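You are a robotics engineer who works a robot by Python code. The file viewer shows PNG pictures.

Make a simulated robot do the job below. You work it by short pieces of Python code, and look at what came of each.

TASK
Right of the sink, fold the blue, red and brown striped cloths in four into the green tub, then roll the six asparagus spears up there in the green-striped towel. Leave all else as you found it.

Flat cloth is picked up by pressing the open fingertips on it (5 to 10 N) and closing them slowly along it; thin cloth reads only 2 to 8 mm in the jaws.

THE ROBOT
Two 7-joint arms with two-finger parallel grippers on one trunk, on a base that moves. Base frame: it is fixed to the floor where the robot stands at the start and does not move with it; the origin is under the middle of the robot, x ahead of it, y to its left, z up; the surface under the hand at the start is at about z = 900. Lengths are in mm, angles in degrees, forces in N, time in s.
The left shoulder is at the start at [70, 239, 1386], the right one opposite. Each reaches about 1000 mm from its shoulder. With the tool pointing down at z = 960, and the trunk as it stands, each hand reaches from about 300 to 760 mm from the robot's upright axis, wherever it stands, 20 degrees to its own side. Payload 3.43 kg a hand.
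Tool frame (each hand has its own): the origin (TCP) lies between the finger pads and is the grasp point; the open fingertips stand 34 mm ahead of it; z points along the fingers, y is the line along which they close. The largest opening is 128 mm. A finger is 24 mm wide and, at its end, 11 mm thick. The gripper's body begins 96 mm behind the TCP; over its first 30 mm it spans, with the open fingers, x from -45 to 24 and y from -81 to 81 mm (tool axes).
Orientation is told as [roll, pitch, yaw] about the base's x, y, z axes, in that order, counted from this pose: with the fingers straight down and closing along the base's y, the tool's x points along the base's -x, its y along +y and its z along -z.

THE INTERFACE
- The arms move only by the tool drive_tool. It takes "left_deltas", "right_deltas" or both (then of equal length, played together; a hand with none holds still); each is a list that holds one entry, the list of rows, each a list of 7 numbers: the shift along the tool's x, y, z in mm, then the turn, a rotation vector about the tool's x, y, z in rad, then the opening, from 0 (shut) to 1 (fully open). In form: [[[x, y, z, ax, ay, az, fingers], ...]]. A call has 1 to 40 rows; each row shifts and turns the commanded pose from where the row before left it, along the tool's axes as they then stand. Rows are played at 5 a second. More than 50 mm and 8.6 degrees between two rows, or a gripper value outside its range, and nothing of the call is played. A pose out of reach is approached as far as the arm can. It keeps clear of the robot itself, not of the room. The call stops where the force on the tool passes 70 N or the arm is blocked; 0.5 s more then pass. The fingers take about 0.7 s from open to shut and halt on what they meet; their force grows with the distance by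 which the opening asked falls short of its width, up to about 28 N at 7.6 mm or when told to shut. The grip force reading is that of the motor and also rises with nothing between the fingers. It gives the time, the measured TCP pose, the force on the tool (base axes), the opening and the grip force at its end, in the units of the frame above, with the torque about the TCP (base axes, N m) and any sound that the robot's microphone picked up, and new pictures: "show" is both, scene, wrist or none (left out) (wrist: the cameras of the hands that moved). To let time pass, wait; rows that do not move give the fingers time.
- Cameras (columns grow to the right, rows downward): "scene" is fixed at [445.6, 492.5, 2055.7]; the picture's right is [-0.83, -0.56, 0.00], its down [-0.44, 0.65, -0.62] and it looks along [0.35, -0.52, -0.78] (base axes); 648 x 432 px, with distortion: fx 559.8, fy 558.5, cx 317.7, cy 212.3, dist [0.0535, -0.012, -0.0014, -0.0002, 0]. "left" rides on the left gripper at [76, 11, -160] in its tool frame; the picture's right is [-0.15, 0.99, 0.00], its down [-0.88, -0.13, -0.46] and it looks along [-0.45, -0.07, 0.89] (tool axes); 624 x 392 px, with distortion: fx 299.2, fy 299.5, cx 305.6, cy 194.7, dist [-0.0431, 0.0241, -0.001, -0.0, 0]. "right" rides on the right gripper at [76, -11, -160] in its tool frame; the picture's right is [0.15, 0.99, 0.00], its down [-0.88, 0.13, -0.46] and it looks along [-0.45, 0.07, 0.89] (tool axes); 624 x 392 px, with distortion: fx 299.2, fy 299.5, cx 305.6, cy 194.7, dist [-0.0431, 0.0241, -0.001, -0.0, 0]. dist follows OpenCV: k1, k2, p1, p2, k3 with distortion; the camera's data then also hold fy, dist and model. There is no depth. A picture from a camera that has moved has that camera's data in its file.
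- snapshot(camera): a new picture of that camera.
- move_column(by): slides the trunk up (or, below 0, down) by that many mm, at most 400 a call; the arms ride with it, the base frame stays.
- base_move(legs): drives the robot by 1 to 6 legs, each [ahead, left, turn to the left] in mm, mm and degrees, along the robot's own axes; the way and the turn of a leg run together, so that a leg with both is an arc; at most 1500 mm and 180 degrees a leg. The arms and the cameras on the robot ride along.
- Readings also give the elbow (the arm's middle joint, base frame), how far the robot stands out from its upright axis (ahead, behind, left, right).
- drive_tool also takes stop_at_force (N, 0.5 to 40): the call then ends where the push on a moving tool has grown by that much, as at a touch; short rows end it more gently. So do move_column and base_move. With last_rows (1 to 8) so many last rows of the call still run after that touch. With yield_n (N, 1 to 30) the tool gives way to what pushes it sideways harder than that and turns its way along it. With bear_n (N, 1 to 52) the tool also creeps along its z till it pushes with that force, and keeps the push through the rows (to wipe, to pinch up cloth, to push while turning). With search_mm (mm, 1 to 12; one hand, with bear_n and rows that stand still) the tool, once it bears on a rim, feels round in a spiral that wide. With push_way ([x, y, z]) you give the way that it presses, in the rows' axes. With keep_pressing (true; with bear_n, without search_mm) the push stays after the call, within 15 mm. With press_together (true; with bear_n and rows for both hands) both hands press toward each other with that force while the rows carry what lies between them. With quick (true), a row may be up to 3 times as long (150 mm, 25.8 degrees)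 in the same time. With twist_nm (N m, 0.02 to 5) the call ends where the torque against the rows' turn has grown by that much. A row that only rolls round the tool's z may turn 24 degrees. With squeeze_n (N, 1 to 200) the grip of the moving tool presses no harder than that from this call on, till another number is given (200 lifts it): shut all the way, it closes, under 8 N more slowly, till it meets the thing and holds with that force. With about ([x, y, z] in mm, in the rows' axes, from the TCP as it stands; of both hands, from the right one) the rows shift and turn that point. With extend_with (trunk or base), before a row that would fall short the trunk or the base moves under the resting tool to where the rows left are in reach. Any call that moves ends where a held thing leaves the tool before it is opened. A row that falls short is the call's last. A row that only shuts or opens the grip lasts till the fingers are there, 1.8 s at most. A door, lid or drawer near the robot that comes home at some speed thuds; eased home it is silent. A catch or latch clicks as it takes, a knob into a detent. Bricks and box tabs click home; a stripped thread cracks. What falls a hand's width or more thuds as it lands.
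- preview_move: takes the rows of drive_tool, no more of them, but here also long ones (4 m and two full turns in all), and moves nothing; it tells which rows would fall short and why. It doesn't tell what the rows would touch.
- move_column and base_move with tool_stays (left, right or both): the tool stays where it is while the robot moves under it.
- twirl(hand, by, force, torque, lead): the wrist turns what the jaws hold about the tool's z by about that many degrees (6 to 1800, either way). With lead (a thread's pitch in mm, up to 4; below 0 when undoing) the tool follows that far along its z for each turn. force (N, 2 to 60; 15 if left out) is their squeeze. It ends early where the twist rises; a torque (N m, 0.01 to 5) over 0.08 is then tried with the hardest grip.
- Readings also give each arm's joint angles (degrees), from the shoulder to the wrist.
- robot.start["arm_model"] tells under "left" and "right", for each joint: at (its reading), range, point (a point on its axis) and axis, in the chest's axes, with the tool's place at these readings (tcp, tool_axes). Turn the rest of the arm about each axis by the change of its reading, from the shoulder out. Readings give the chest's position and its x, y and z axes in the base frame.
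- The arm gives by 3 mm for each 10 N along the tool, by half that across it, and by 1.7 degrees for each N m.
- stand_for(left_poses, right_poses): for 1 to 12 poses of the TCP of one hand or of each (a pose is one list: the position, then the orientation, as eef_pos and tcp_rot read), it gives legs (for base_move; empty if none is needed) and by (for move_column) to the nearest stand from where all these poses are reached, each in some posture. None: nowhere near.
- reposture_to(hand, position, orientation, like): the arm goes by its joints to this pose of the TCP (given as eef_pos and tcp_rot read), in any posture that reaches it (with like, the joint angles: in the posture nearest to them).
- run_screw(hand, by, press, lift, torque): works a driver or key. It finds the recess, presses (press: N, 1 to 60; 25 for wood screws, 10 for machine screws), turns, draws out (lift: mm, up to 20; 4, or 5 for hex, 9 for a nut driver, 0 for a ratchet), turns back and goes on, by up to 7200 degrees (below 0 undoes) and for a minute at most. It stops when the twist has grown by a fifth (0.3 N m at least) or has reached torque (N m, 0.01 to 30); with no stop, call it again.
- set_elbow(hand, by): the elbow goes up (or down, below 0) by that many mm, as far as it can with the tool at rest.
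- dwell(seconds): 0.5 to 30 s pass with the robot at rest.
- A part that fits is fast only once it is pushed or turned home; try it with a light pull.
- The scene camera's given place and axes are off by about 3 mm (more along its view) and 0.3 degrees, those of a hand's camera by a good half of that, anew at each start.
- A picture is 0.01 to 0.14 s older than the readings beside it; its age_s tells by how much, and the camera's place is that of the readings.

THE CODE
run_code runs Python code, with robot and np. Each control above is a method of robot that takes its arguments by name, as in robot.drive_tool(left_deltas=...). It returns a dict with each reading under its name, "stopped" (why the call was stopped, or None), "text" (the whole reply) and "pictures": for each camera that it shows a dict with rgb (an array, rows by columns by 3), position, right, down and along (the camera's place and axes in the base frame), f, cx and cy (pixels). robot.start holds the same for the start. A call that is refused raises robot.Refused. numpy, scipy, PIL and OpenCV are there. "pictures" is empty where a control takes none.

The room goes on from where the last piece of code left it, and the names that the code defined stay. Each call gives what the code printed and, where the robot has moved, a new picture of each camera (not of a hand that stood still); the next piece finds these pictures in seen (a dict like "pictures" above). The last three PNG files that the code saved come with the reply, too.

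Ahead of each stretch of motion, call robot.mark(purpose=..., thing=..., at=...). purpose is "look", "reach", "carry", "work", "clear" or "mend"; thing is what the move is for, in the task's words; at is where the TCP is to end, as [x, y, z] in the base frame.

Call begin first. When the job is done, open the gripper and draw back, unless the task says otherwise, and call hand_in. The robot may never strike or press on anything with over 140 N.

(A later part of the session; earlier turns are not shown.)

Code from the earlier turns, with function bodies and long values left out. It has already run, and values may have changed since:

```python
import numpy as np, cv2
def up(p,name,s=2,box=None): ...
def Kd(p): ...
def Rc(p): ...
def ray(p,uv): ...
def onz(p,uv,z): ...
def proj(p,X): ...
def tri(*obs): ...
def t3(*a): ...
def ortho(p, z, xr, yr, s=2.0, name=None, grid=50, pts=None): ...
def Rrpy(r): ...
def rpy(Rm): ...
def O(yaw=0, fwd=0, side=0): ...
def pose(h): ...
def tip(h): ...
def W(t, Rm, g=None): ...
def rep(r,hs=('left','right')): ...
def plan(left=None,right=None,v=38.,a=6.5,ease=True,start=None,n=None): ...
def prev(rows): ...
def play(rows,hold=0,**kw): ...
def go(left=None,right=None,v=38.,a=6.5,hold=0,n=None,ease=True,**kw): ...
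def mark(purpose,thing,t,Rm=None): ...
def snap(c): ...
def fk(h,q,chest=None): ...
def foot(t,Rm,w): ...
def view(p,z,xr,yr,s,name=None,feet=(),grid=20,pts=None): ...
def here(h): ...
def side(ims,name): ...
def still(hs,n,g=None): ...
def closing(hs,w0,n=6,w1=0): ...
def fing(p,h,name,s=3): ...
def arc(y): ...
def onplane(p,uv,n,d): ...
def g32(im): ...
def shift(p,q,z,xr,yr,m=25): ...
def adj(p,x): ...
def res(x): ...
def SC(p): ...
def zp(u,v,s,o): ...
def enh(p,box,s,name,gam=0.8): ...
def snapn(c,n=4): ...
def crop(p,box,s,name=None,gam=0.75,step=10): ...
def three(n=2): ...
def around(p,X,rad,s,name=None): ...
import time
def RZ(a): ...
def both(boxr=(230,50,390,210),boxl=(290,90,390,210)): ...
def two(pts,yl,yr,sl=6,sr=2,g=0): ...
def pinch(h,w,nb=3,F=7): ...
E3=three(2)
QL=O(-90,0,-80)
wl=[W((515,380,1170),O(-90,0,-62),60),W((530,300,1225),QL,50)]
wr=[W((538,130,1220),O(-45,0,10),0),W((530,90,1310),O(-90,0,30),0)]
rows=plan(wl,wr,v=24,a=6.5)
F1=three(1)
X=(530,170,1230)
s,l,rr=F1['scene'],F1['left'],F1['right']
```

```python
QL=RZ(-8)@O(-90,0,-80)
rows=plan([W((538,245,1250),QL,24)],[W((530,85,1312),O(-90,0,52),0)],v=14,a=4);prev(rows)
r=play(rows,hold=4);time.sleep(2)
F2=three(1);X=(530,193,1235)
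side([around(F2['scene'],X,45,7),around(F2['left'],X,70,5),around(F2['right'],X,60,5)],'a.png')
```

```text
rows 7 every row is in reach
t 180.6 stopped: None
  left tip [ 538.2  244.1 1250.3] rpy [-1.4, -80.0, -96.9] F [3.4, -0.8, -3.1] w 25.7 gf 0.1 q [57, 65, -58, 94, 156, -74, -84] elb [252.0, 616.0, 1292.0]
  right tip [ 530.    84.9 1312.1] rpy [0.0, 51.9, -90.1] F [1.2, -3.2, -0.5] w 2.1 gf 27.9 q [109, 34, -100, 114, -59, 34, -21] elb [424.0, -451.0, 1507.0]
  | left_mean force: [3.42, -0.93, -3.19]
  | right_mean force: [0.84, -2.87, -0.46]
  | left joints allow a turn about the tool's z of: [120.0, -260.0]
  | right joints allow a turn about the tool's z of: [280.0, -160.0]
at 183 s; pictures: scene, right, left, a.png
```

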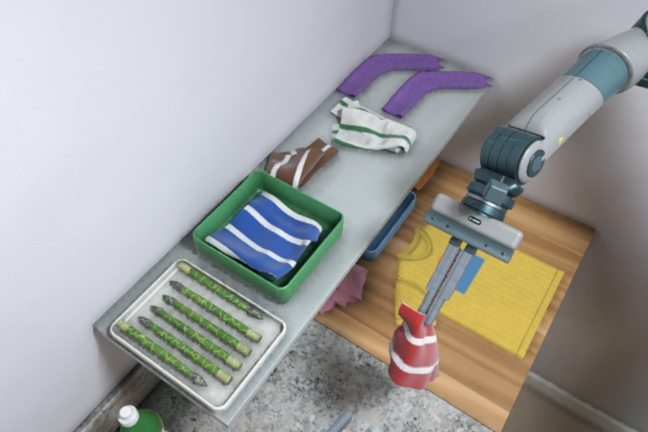

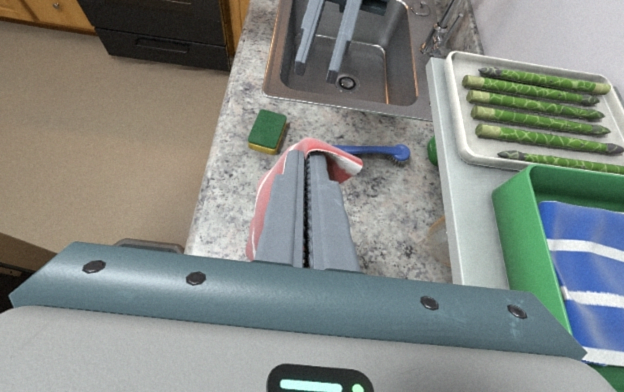

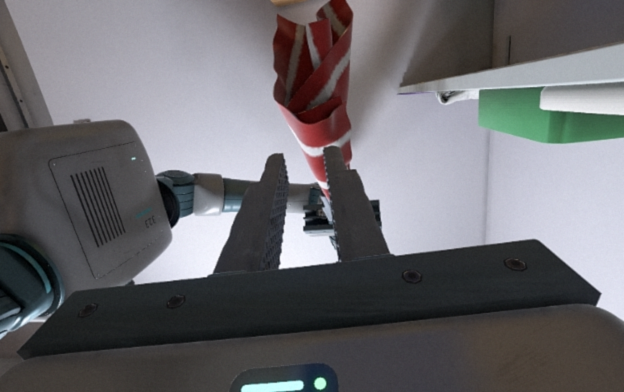

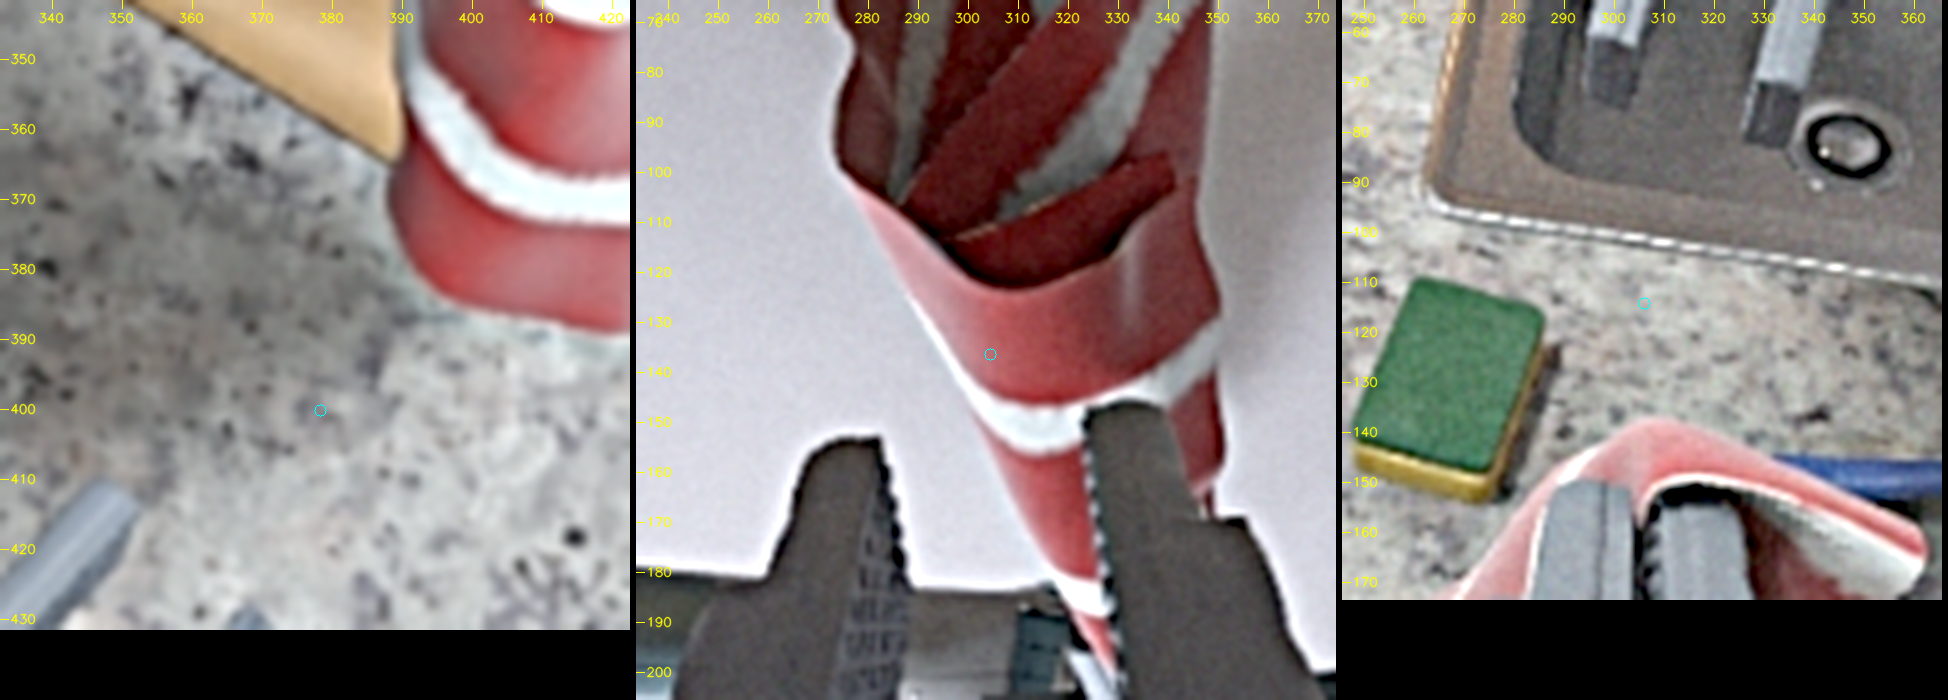

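```python
r=go(None,[W((530,95,1340),O(-90,0,18),0)],v=14,a=5,hold=4);time.sleep(2)
F2=three(1);X=(530,150,1250)
side([around(F2['scene'],X,55,6),around(F2['left'],X,80,4),around(F2['right'],X,60,5)],'a.png')
```

```text
t 185.6 stopped: None
  right tip [ 530.1   95.5 1339.8] rpy [0.0, 18.1, -90.0] F [0.7, -0.6, -0.4] w 2.1 gf 28.2 q [126, 14, -105, 98, -52, 64, -15] elb [419.0, -311.0, 1629.0]
  | left_mean force: [3.4, -0.83, -3.49]
  | right_mean force: [0.57, -1.29, -0.49]
  | right joints allow a turn about the tool's z of: [230.0, -170.0]
at 186 s; pictures: scene, right, a.png
```

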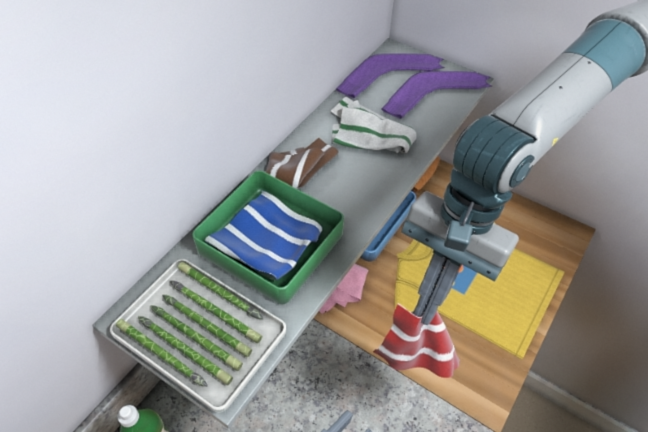

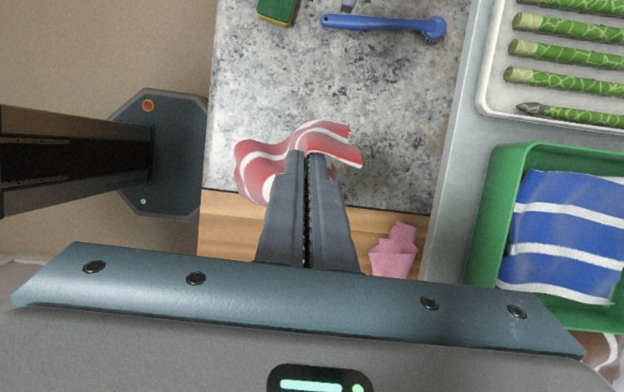

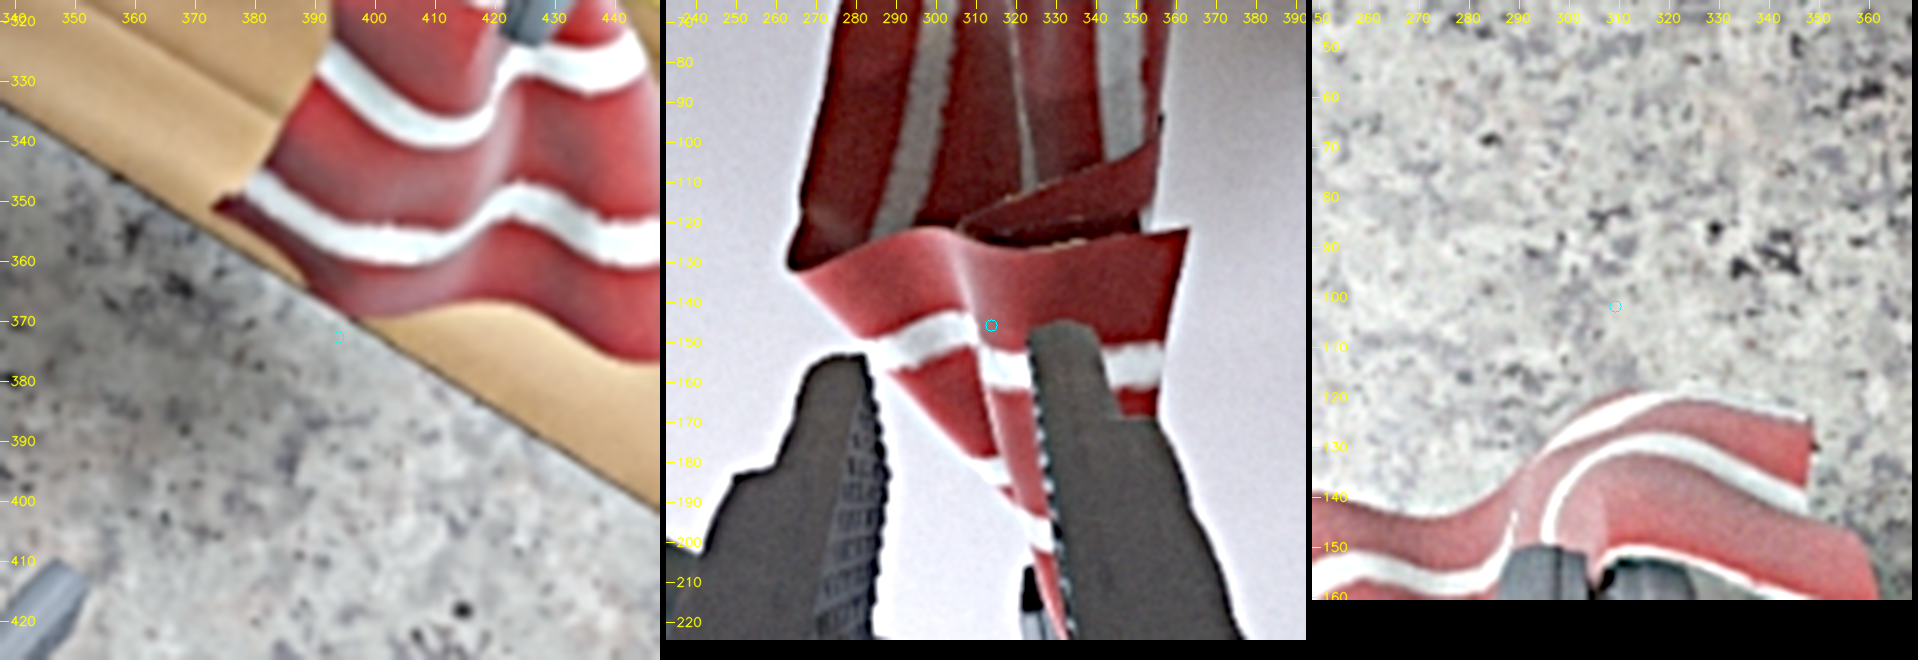

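```python
s,l,rr=F2['scene'],F2['left'],F2['right']
K1=tri((s,(373,351)),(l,(363,121.5)),(rr,(349.5,129)));print('K1',K1)
print('S5 end',tri((s,(380,346)),(l,(357,155)),(rr,(347.5,124))))
print('S4 end',tri((s,(392,326)),(rr,(346.5,141))))
print('edge',[min((tri((s,uv),(l,(u,np.interp(u,[320,340,363],[127,125,121.5])))) for u in np.arange(320,363,1.)),key=lambda t:t[1][0]) for uv in [(381,357.5),(389,365)]])
side([crop(l,(255,20,385,240),4,step=20),crop(rr,(225,105,375,215),6,step=20)],'a.png')
```

```text
K1 (array([ 577.2,  131.3, 1233.7]), [1.3, 2.6, 1.4])
S5 end (array([ 568. ,  132.8, 1266.7]), [2.1, 2.8, 0.8])
S4 end (array([ 560.6,  115.9, 1310.9]), [0.3, 0.3])
edge [(array([ 560.4,  133.4, 1234.3]), [0.2, 0.2]), (array([ 543.9,  136.7, 1233.8]), [0.2, 0.2])]
at 186 s; pictures: a.png
```

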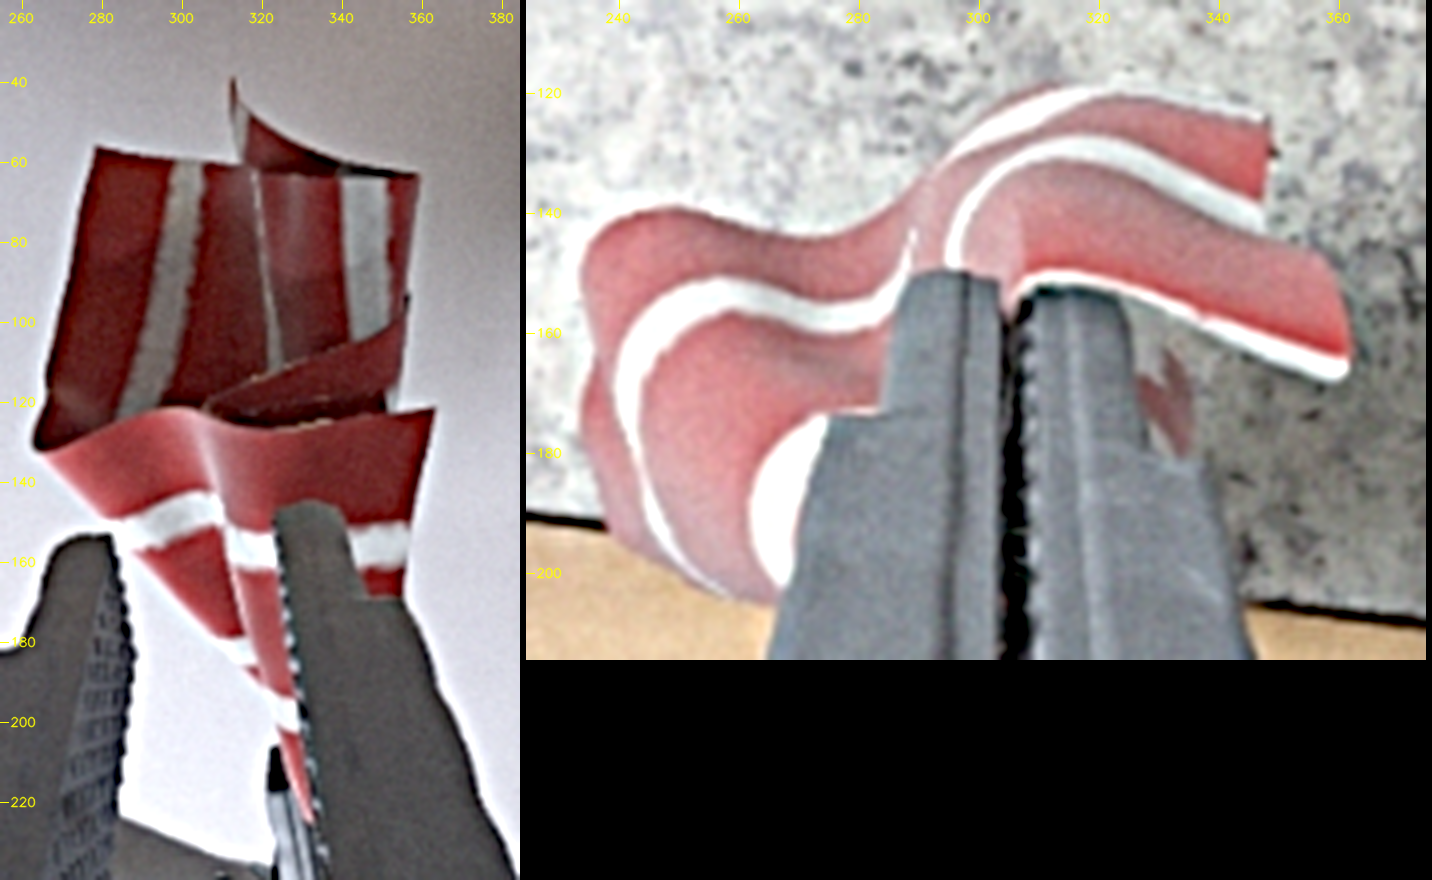

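```python
QL=RZ(-10)@O(-90,0,-83)
QR=RZ(88)@O(-90,0,18)
rows=plan([W((522,225,1253),QL,26),W((505,190,1253),QL,26)],[W((530,95,1340),RZ(44)@O(-90,0,18),0),W((530,95,1340),QR,0)],v=14,a=6);prev(rows)
r=play(rows,hold=4);time.sleep(2)
F3=three(1);X=(496,144,1234)
side([around(F3['scene'],X,45,7),around(F3['left'],X,70,5),around(F3['right'],X,60,5)],'a.png')
```

```text
rows 17 every row is in reach
t 190.6 stopped: None
  left tip [ 505.4  190.2 1252.9] rpy [0.4, -83.0, -100.1] F [3.8, -1.0, -3.3] w 25.7 gf 0.1 q [47, 62, -46, 103, 152, -68, -79] elb [247.0, 607.0, 1253.0]
  right tip [ 530.1   95.  1340.2] rpy [-0.2, 18.0, -2.2] F [0.5, -1.1, -0.7] w 2.1 gf 28.1 q [111, 1, -90, 71, -53, 102, -104] elb [470.0, -214.0, 1544.0]
  | left_mean force: [3.84, -0.95, -3.23]
  | right_mean force: [0.64, -1.35, -0.59]
  | left joints allow a turn about the tool's z of: [130.0, -260.0]
  | right joints allow a turn about the tool's z of: [310.0, -70.0]
at 192 s; pictures: scene, right, left, a.png
```

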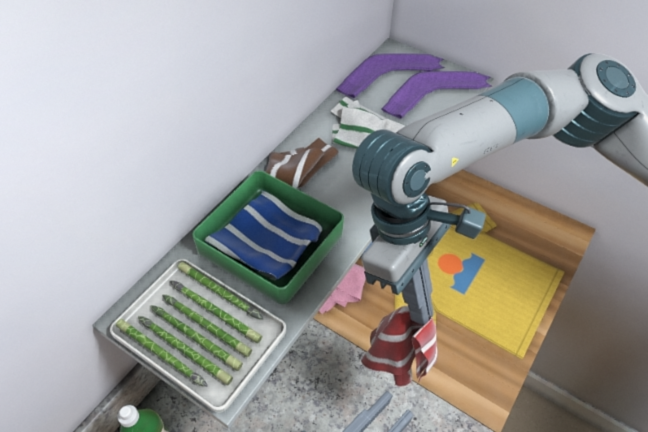

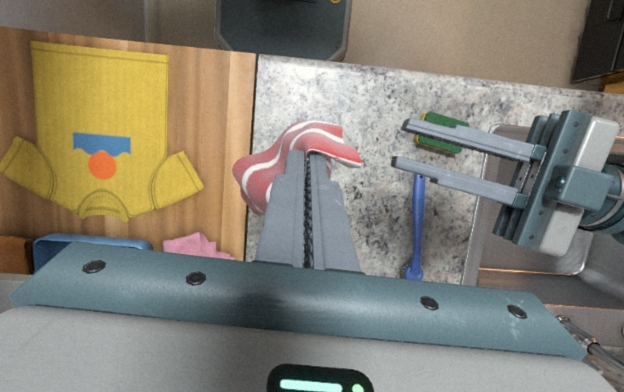

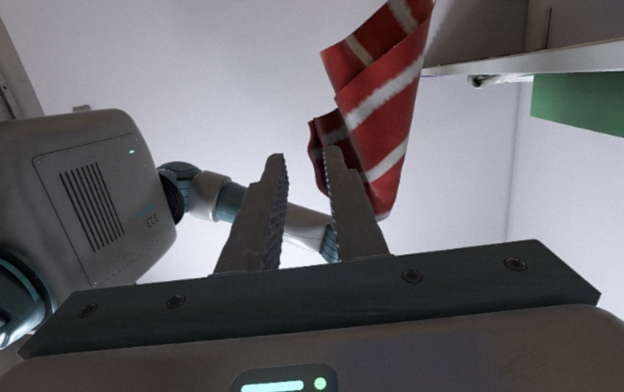

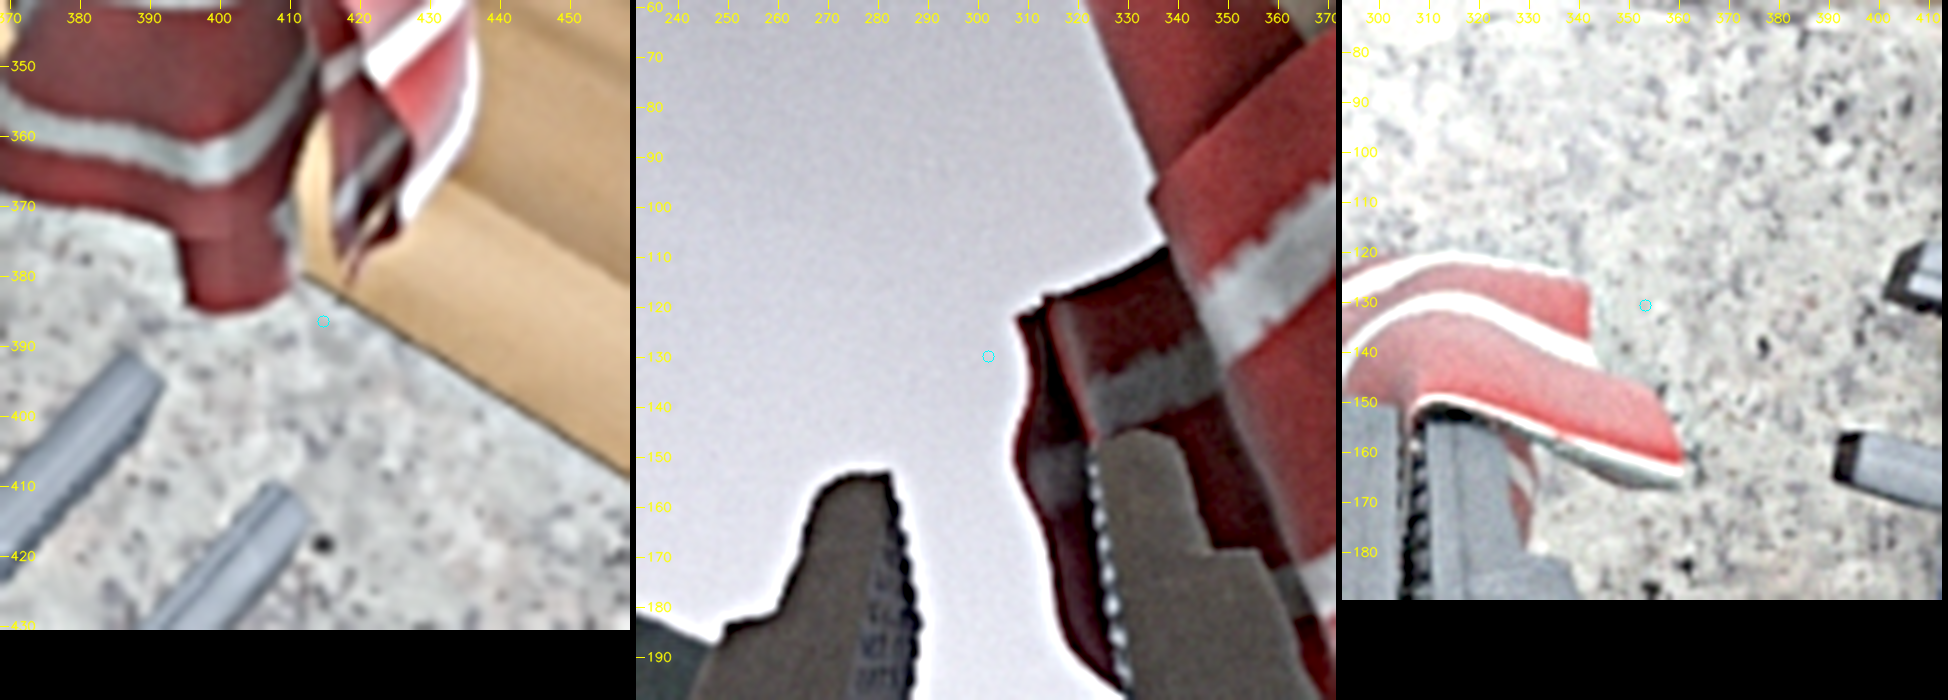

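```python
s,l,rr=F3['scene'],F3['left'],F3['right']
side([crop(s,(400,335,445,392),16),crop(l,(295,100,345,200),9)],'a.png')
print('K1',tri((s,(418,382)),(l,(308,121.5))),tri((s,(418,382)),(rr,(342,128))))
print('K4',tri((s,(417.5,378)),(l,(313.5,117))),tri((s,(418,382)),(l,(313.5,117))))
print('K1 stripe',tri((s,(426,372)),(l,(308,151)),(rr,(341,125))))
print('K4 stripe',tri((s,(417.5,371)),(l,(322,141))))
```

```text
K1 (array([ 497.5,  132.5, 1228.9]), [2.0, 2.0]) (array([ 494.9,  133. , 1229.3]), [0.6, 0.6])
K4 (array([ 501.5,  126.3, 1226.4]), [2.2, 2.2]) (array([ 500.1,  130.6, 1225.7]), [4.4, 4.4])
K1 stripe (array([ 493. ,  125.9, 1256.4]), [2.2, 1.5, 1.6])
K4 stripe (array([ 505.5,  126.1, 1247.9]), [2.8, 2.8])
at 192 s; pictures: a.png
```

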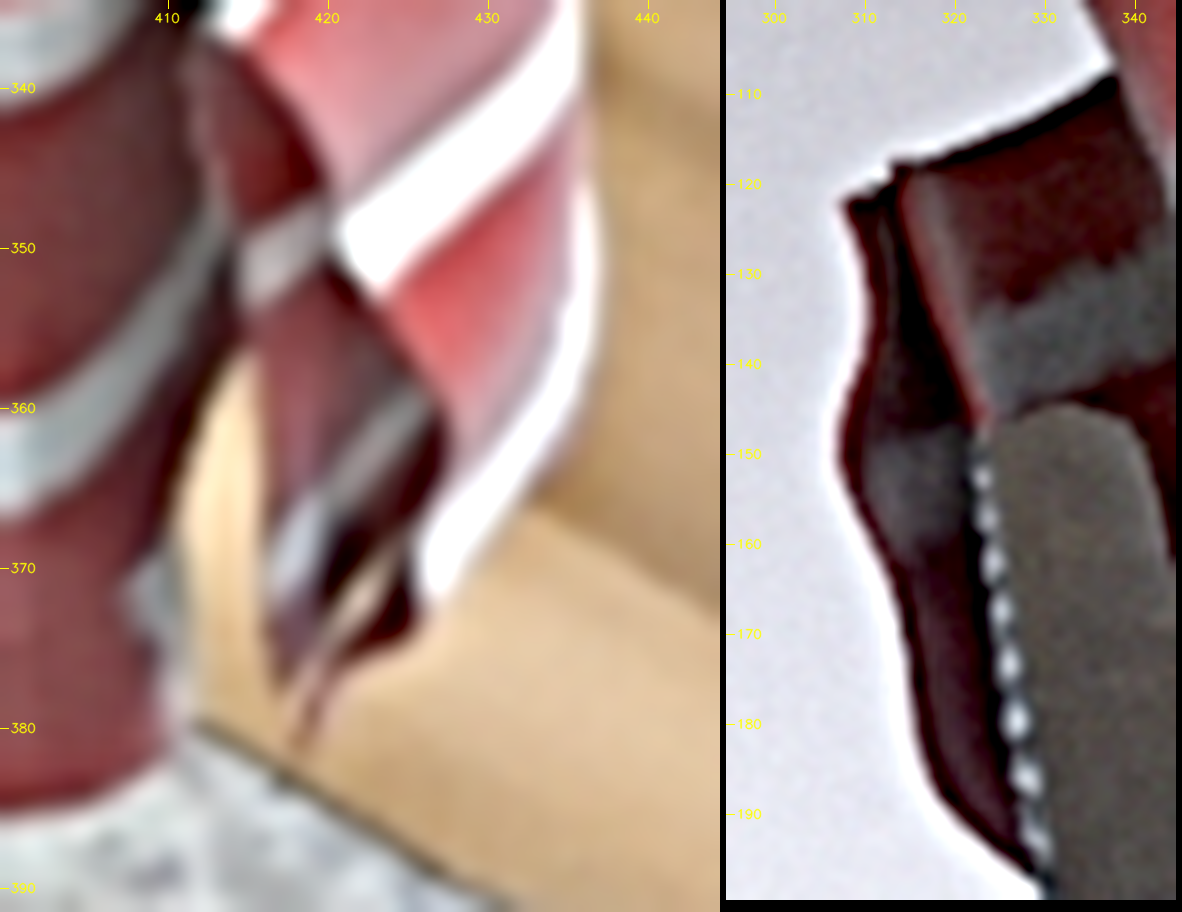

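```python
G=np.array([484.2,128.7,1262.]);f=QL[:,2]
r=go([W(G-f*14,QL,20)],None,v=14,hold=1)
def lookL(X,rad=(35,45,40)):
    D=three(1);side([around(D['scene'],X,rad[0],9),around(D['left'],X,rad[1],7),around(D['right'],X,rad[2],8)],'a.png');return D
F4=lookL((497,128,1245))
```

```text
t 193.7 stopped: None
  left tip [ 486.1  142.3 1263.9] rpy [-0.8, -83.1, -99.5] F [3.5, -0.5, -3.2] w 19.8 gf 0.1 q [48, 60, -48, 110, 149, -61, -74] elb [258.0, 600.0, 1250.0]
  | left joints allow a turn about the tool's z of: [130.0, -260.0]
at 194 s; pictures: scene, left, a.png
```

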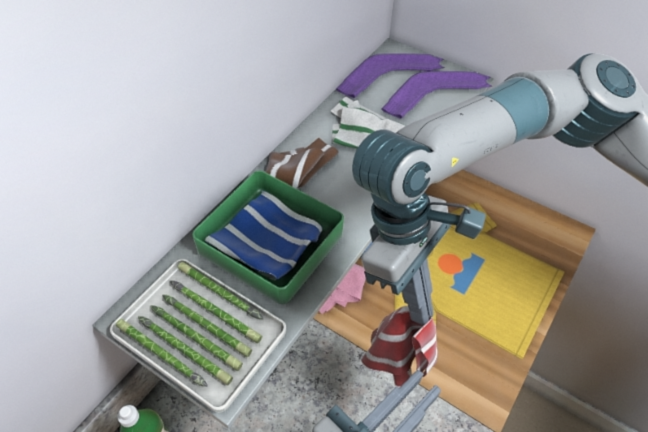

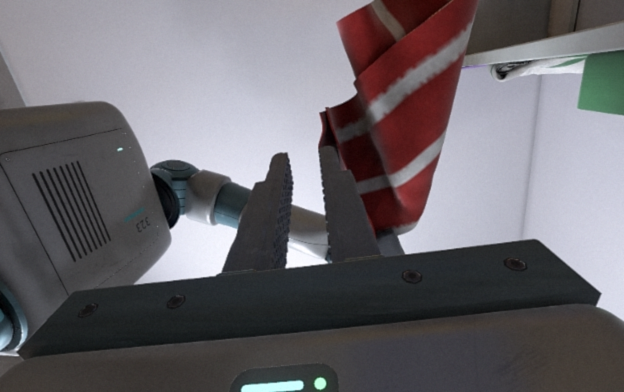

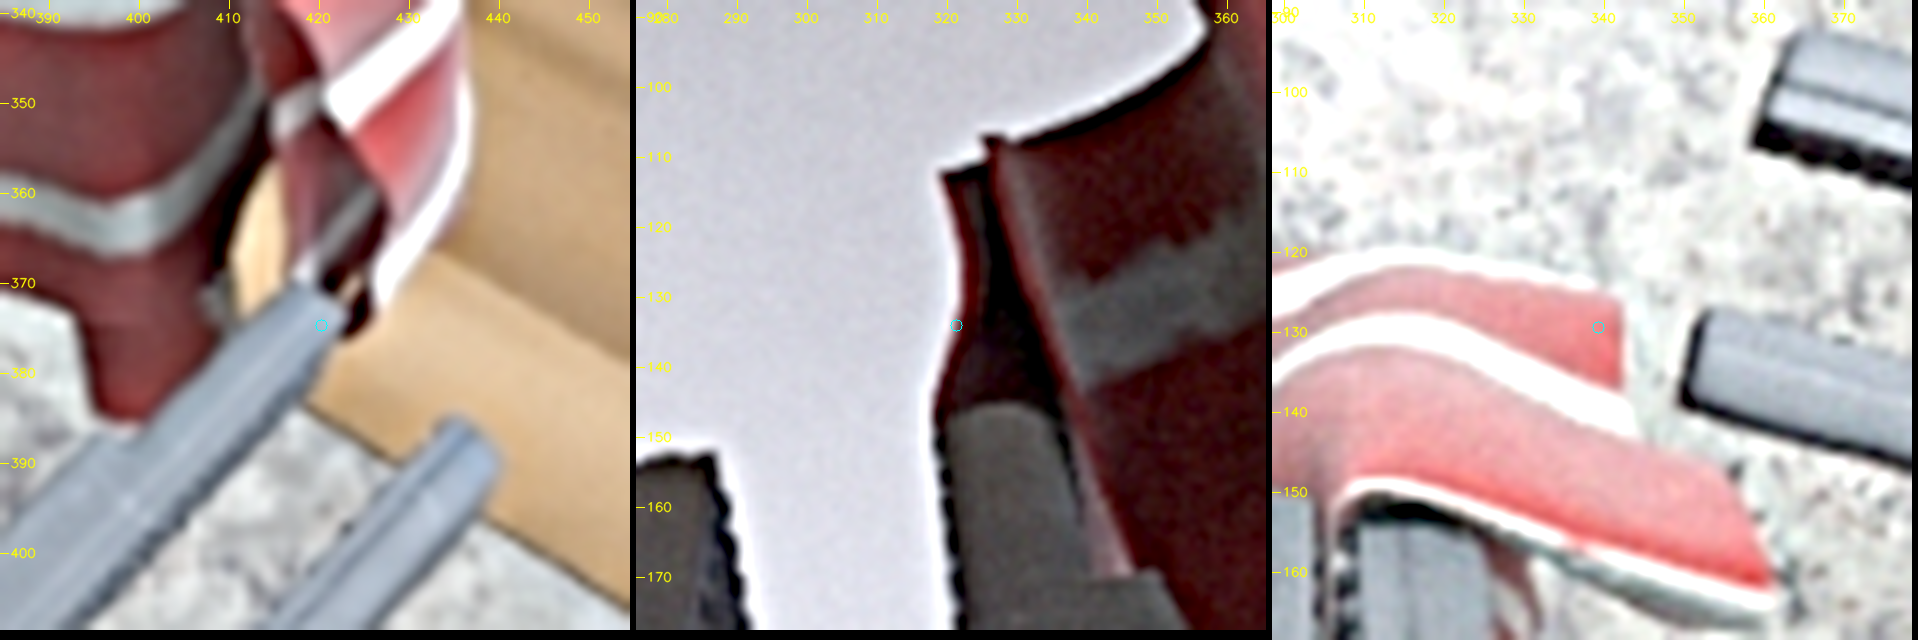

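```python
G=np.array([487,128.3,1266.])
r=go([W(G-f*8,QL,20),W(G+f*14,QL,20),W(G+f*14+[0,0,-22],QL,20)],None,v=[5,6,6],hold=1)
F5=lookL((497,128,1245))
```

```text
t 196.5 stopped: None
  left tip [ 484.6  114.4 1242.2] rpy [1.3, -82.9, -101.1] F [3.6, -1.1, -3.4] w 19.8 gf 0.1 q [47, 58, -50, 112, 146, -57, -75] elb [266.0, 590.0, 1236.0]
  | left joints allow a turn about the tool's z of: [130.0, -260.0]
at 197 s; pictures: scene, left, a.png
```

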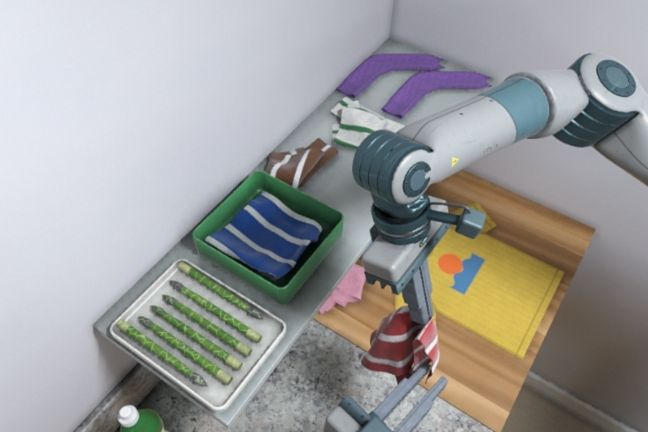

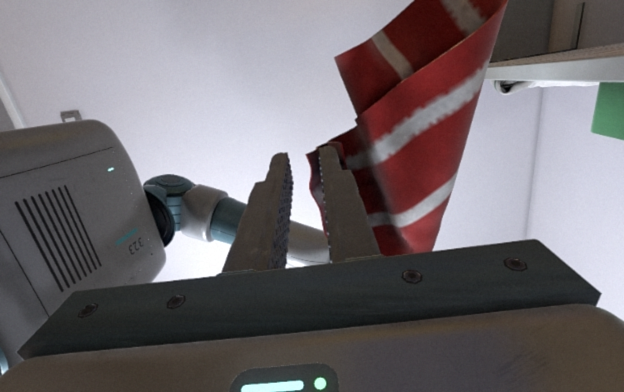

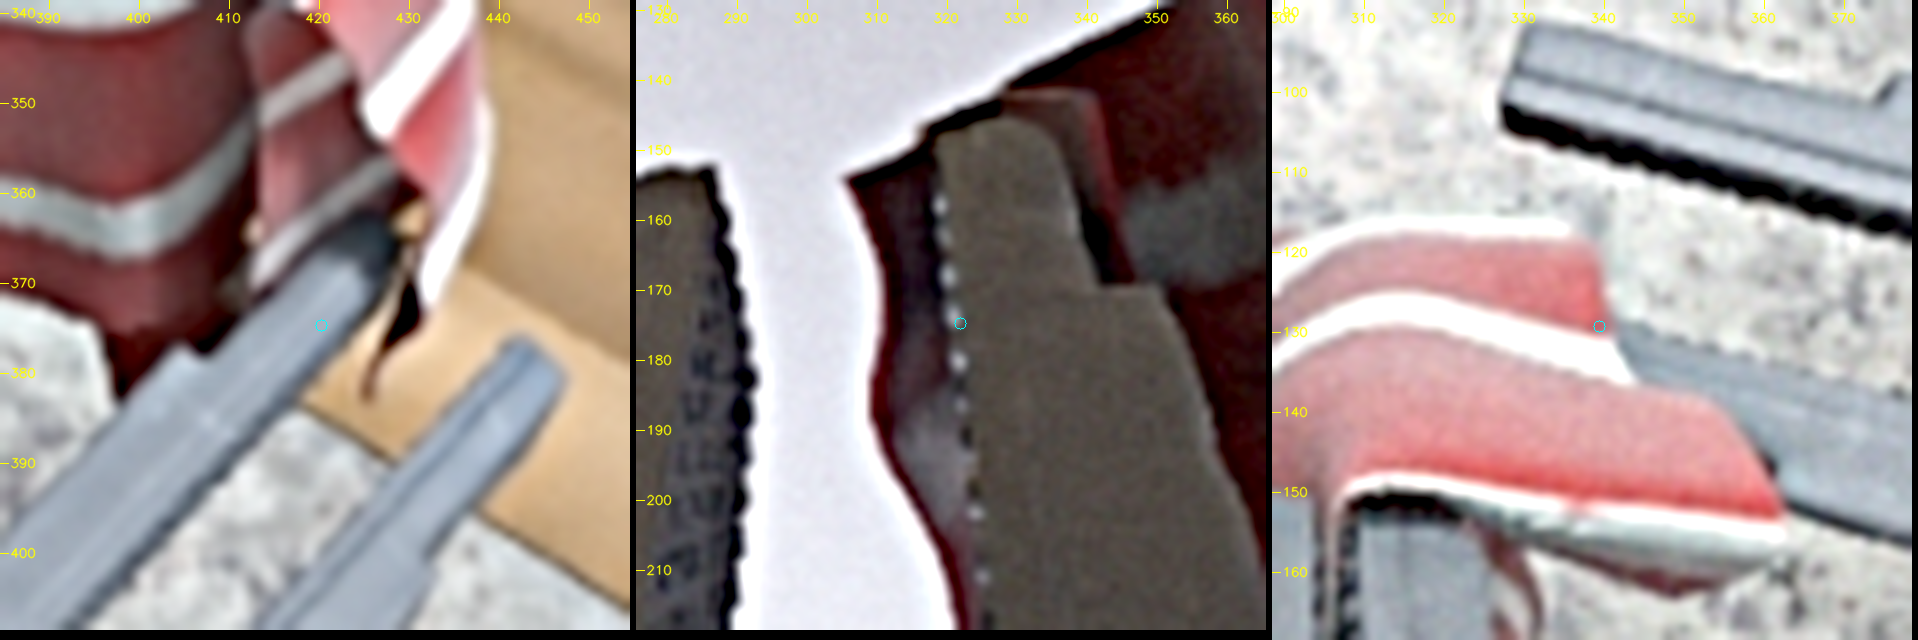

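```python
r=play({'left':[[0]*6+[0.0]]})
assert 1.0<r['left_grip_width']<2.6 and r['left_grasp_force']>20
wl=[W((500,150,1280),RZ(-5)@O(-90,0,-58),0),W((515,175,1335),O(-90,0,-30),0)]
wr=[W((528,80,1325),RZ(45)@O(-90,0,28),0),W((525,72,1300),O(-90,0,40),0)]
r=go(wl,wr,v=18,a=7)
r=play({'right':[[0]*6+[30/128]]})
wl=[W((520,195,1345),O(-90,0,0),0),W((520,205,1350),O(-90,0,34),0)]
wr=[W((522,20,1235),O(-90,0,58),30),W((520,35,1150),O(-90,0,72),40)]
rows=plan(wl,wr,v=18,a=6);prev(rows)
r=play(rows,hold=4);time.sleep(3)
F6=three(1)
side([crop(F6['left'],(240,90,400,250),5),crop(F6['right'],(180,0,440,200),4,step=20)],'a.png')
```

```text
t 197.3 stopped: None
  left tip [ 484.1  114.7 1242.4] rpy [1.0, -83.0, -100.9] F [3.7, -1.0, -3.6] w 1.8 gf 28.2 q [47, 58, -50, 112, 146, -57, -75] elb [266.0, 590.0, 1236.0]
  | left_mean force: [3.82, -1.15, -3.48]
  | right_mean force: [0.43, -1.53, -1.0]
  | left joints allow a turn about the tool's z of: [130.0, -260.0]
t 201.0 stopped: None
  left tip [ 515.7  174.1 1335.2] rpy [0.0, -29.9, -89.8] F [1.2, -0.2, -2.0] w 1.8 gf 27.9 q [93, 53, -63, 114, 116, -88, -23] elb [351.0, 563.0, 1418.0]
  right tip [ 525.1   71.7 1299.5] rpy [-0.1, 40.1, -89.9] F [1.4, -2.7, -0.2] w 2.1 gf 27.9 q [116, 30, -104, 113, -58, 42, -18] elb [422.0, -425.0, 1551.0]
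  | left joints allow a turn about the tool's z of: [150.0, -230.0]
  | right joints allow a turn about the tool's z of: [260.0, -160.0]
t 201.6 stopped: None
  right tip [ 525.2   72.1 1299.6] rpy [-0.2, 40.0, -90.0] F [1.1, -2.4, -0.1] w 30.2 gf 0.0 q [116, 30, -104, 112, -58, 42, -18] elb [423.0, -424.0, 1551.0]
  | left_mean force: [0.99, -0.03, -1.93]
  | right_mean force: [1.18, -2.51, 0.02]
  | right joints allow a turn about the tool's z of: [260.0, -160.0]
rows 13 every row is in reach
t 206.2 stopped: None
  left tip [ 520.5  205.  1349.9] rpy [0.3, 33.9, -89.8] F [0.1, -1.4, 1.0] w 1.8 gf 28.4 q [133, 20, -117, 106, 116, -104, -18] elb [382.0, 355.0, 1660.0]
  right tip [ 520.8   35.6 1150.4] rpy [0.9, 72.1, -89.3] F [0.6, -4.3, -0.9] w 39.3 gf 0.1 q [71, 46, -90, 115, -51, 22, -61] elb [373.0, -524.0, 1283.0]
  | left_mean force: [0.29, -1.32, 0.84]
  | right_mean force: [0.6, -4.41, -0.64]
  | left joints allow a turn about the tool's z of: [150.0, -200.0]
  | right joints allow a turn about the tool's z of: [340.0, -130.0]
at 210 s; pictures: scene, right, left, a.png
```

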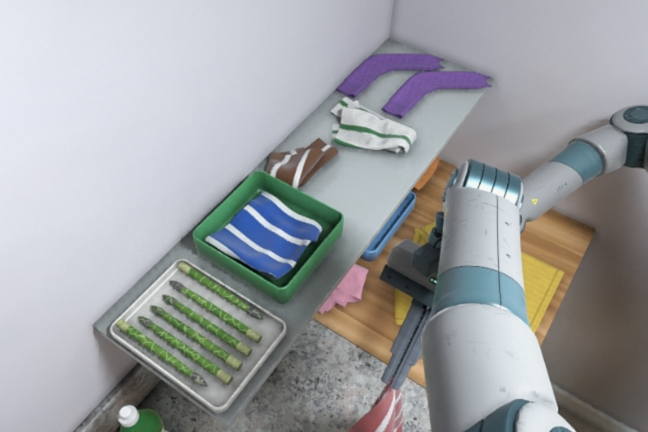

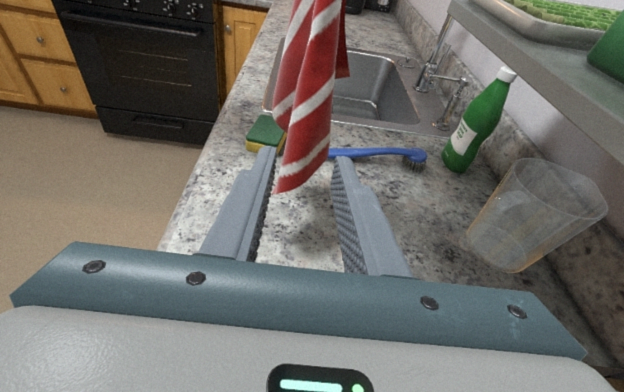

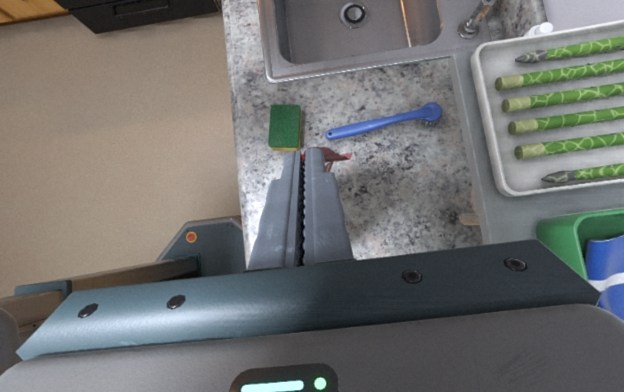

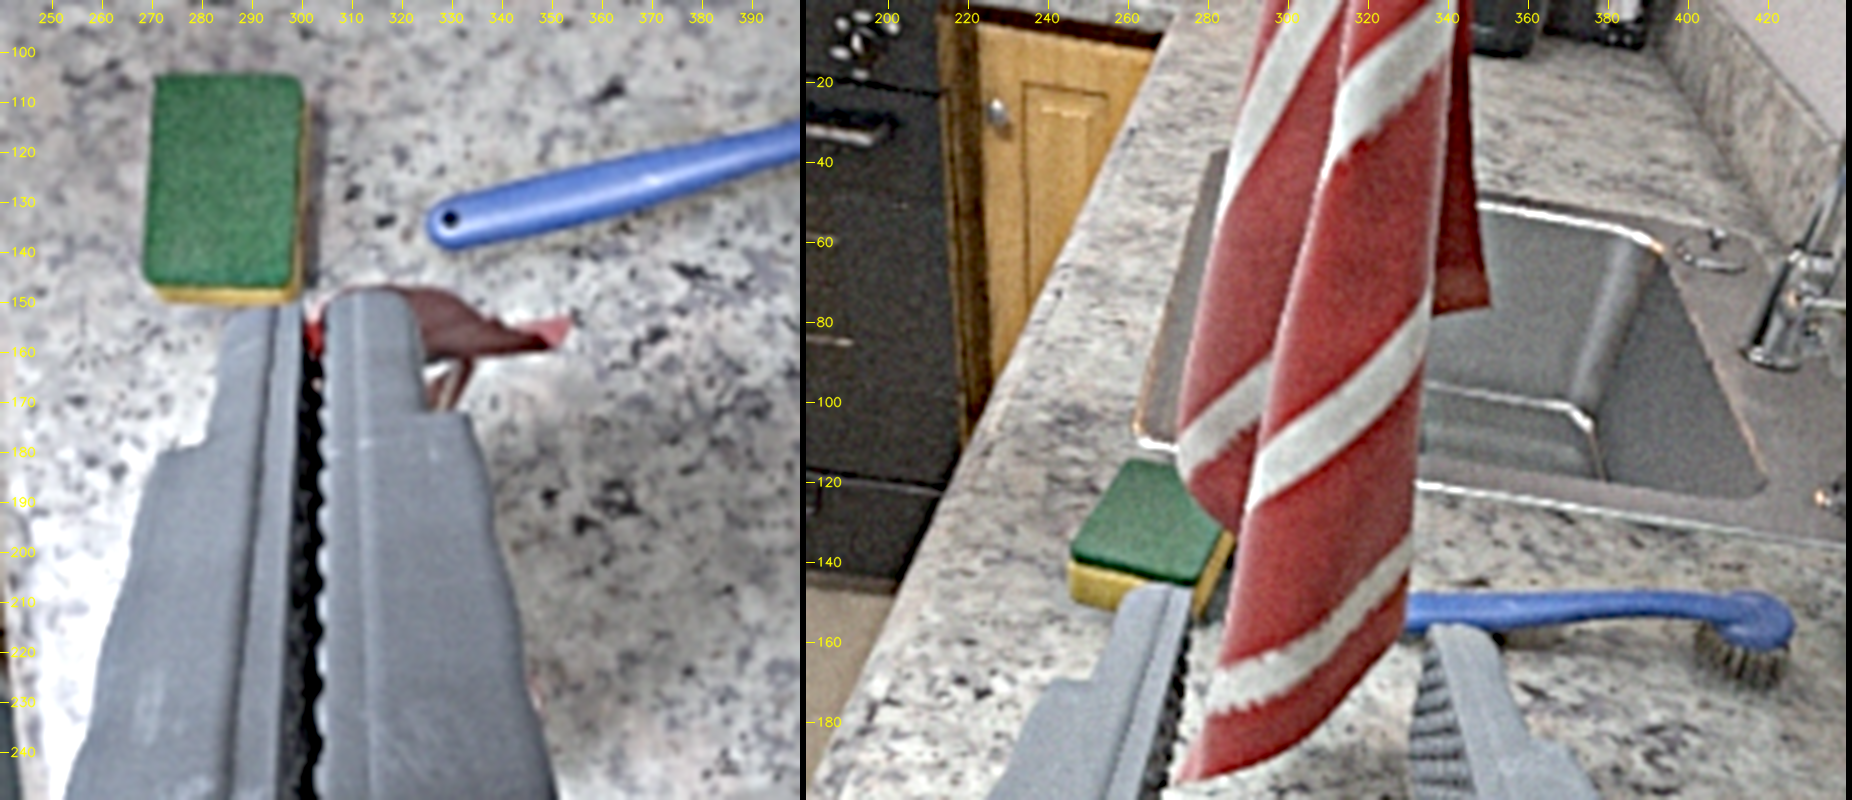

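```python
wl=[W((520-20*f,205,1350),RZ(-145*f)@O(-90,0,34),0) for f in (1/3,2/3,1)]
rows=plan(wl,None,a=7);prev(rows)
r=play(rows,hold=5);time.sleep(3)
F7=three(1)
side([crop(F7['left'],(270,110,380,220),8),crop(F7['right'],(200,0,400,200),5,step=20)],'a.png')
```

```text
rows 23 every row is in reach
t 216.5 stopped: None
  left tip [ 500.3  205.1 1349.8] rpy [0.1, 33.9, 125.2] F [0.8, 0.1, -1.9] w 1.8 gf 28.1 q [122, 65, -95, 129, 110, -67, -168] elb [247.0, 615.0, 1500.0]
  | left_mean force: [1.21, -0.19, -2.28]
  | right_mean force: [0.77, -4.65, -0.63]
  | left joints allow a turn about the tool's z of: [0.0, -350.0]
at 218 s; pictures: scene, left, a.png
```

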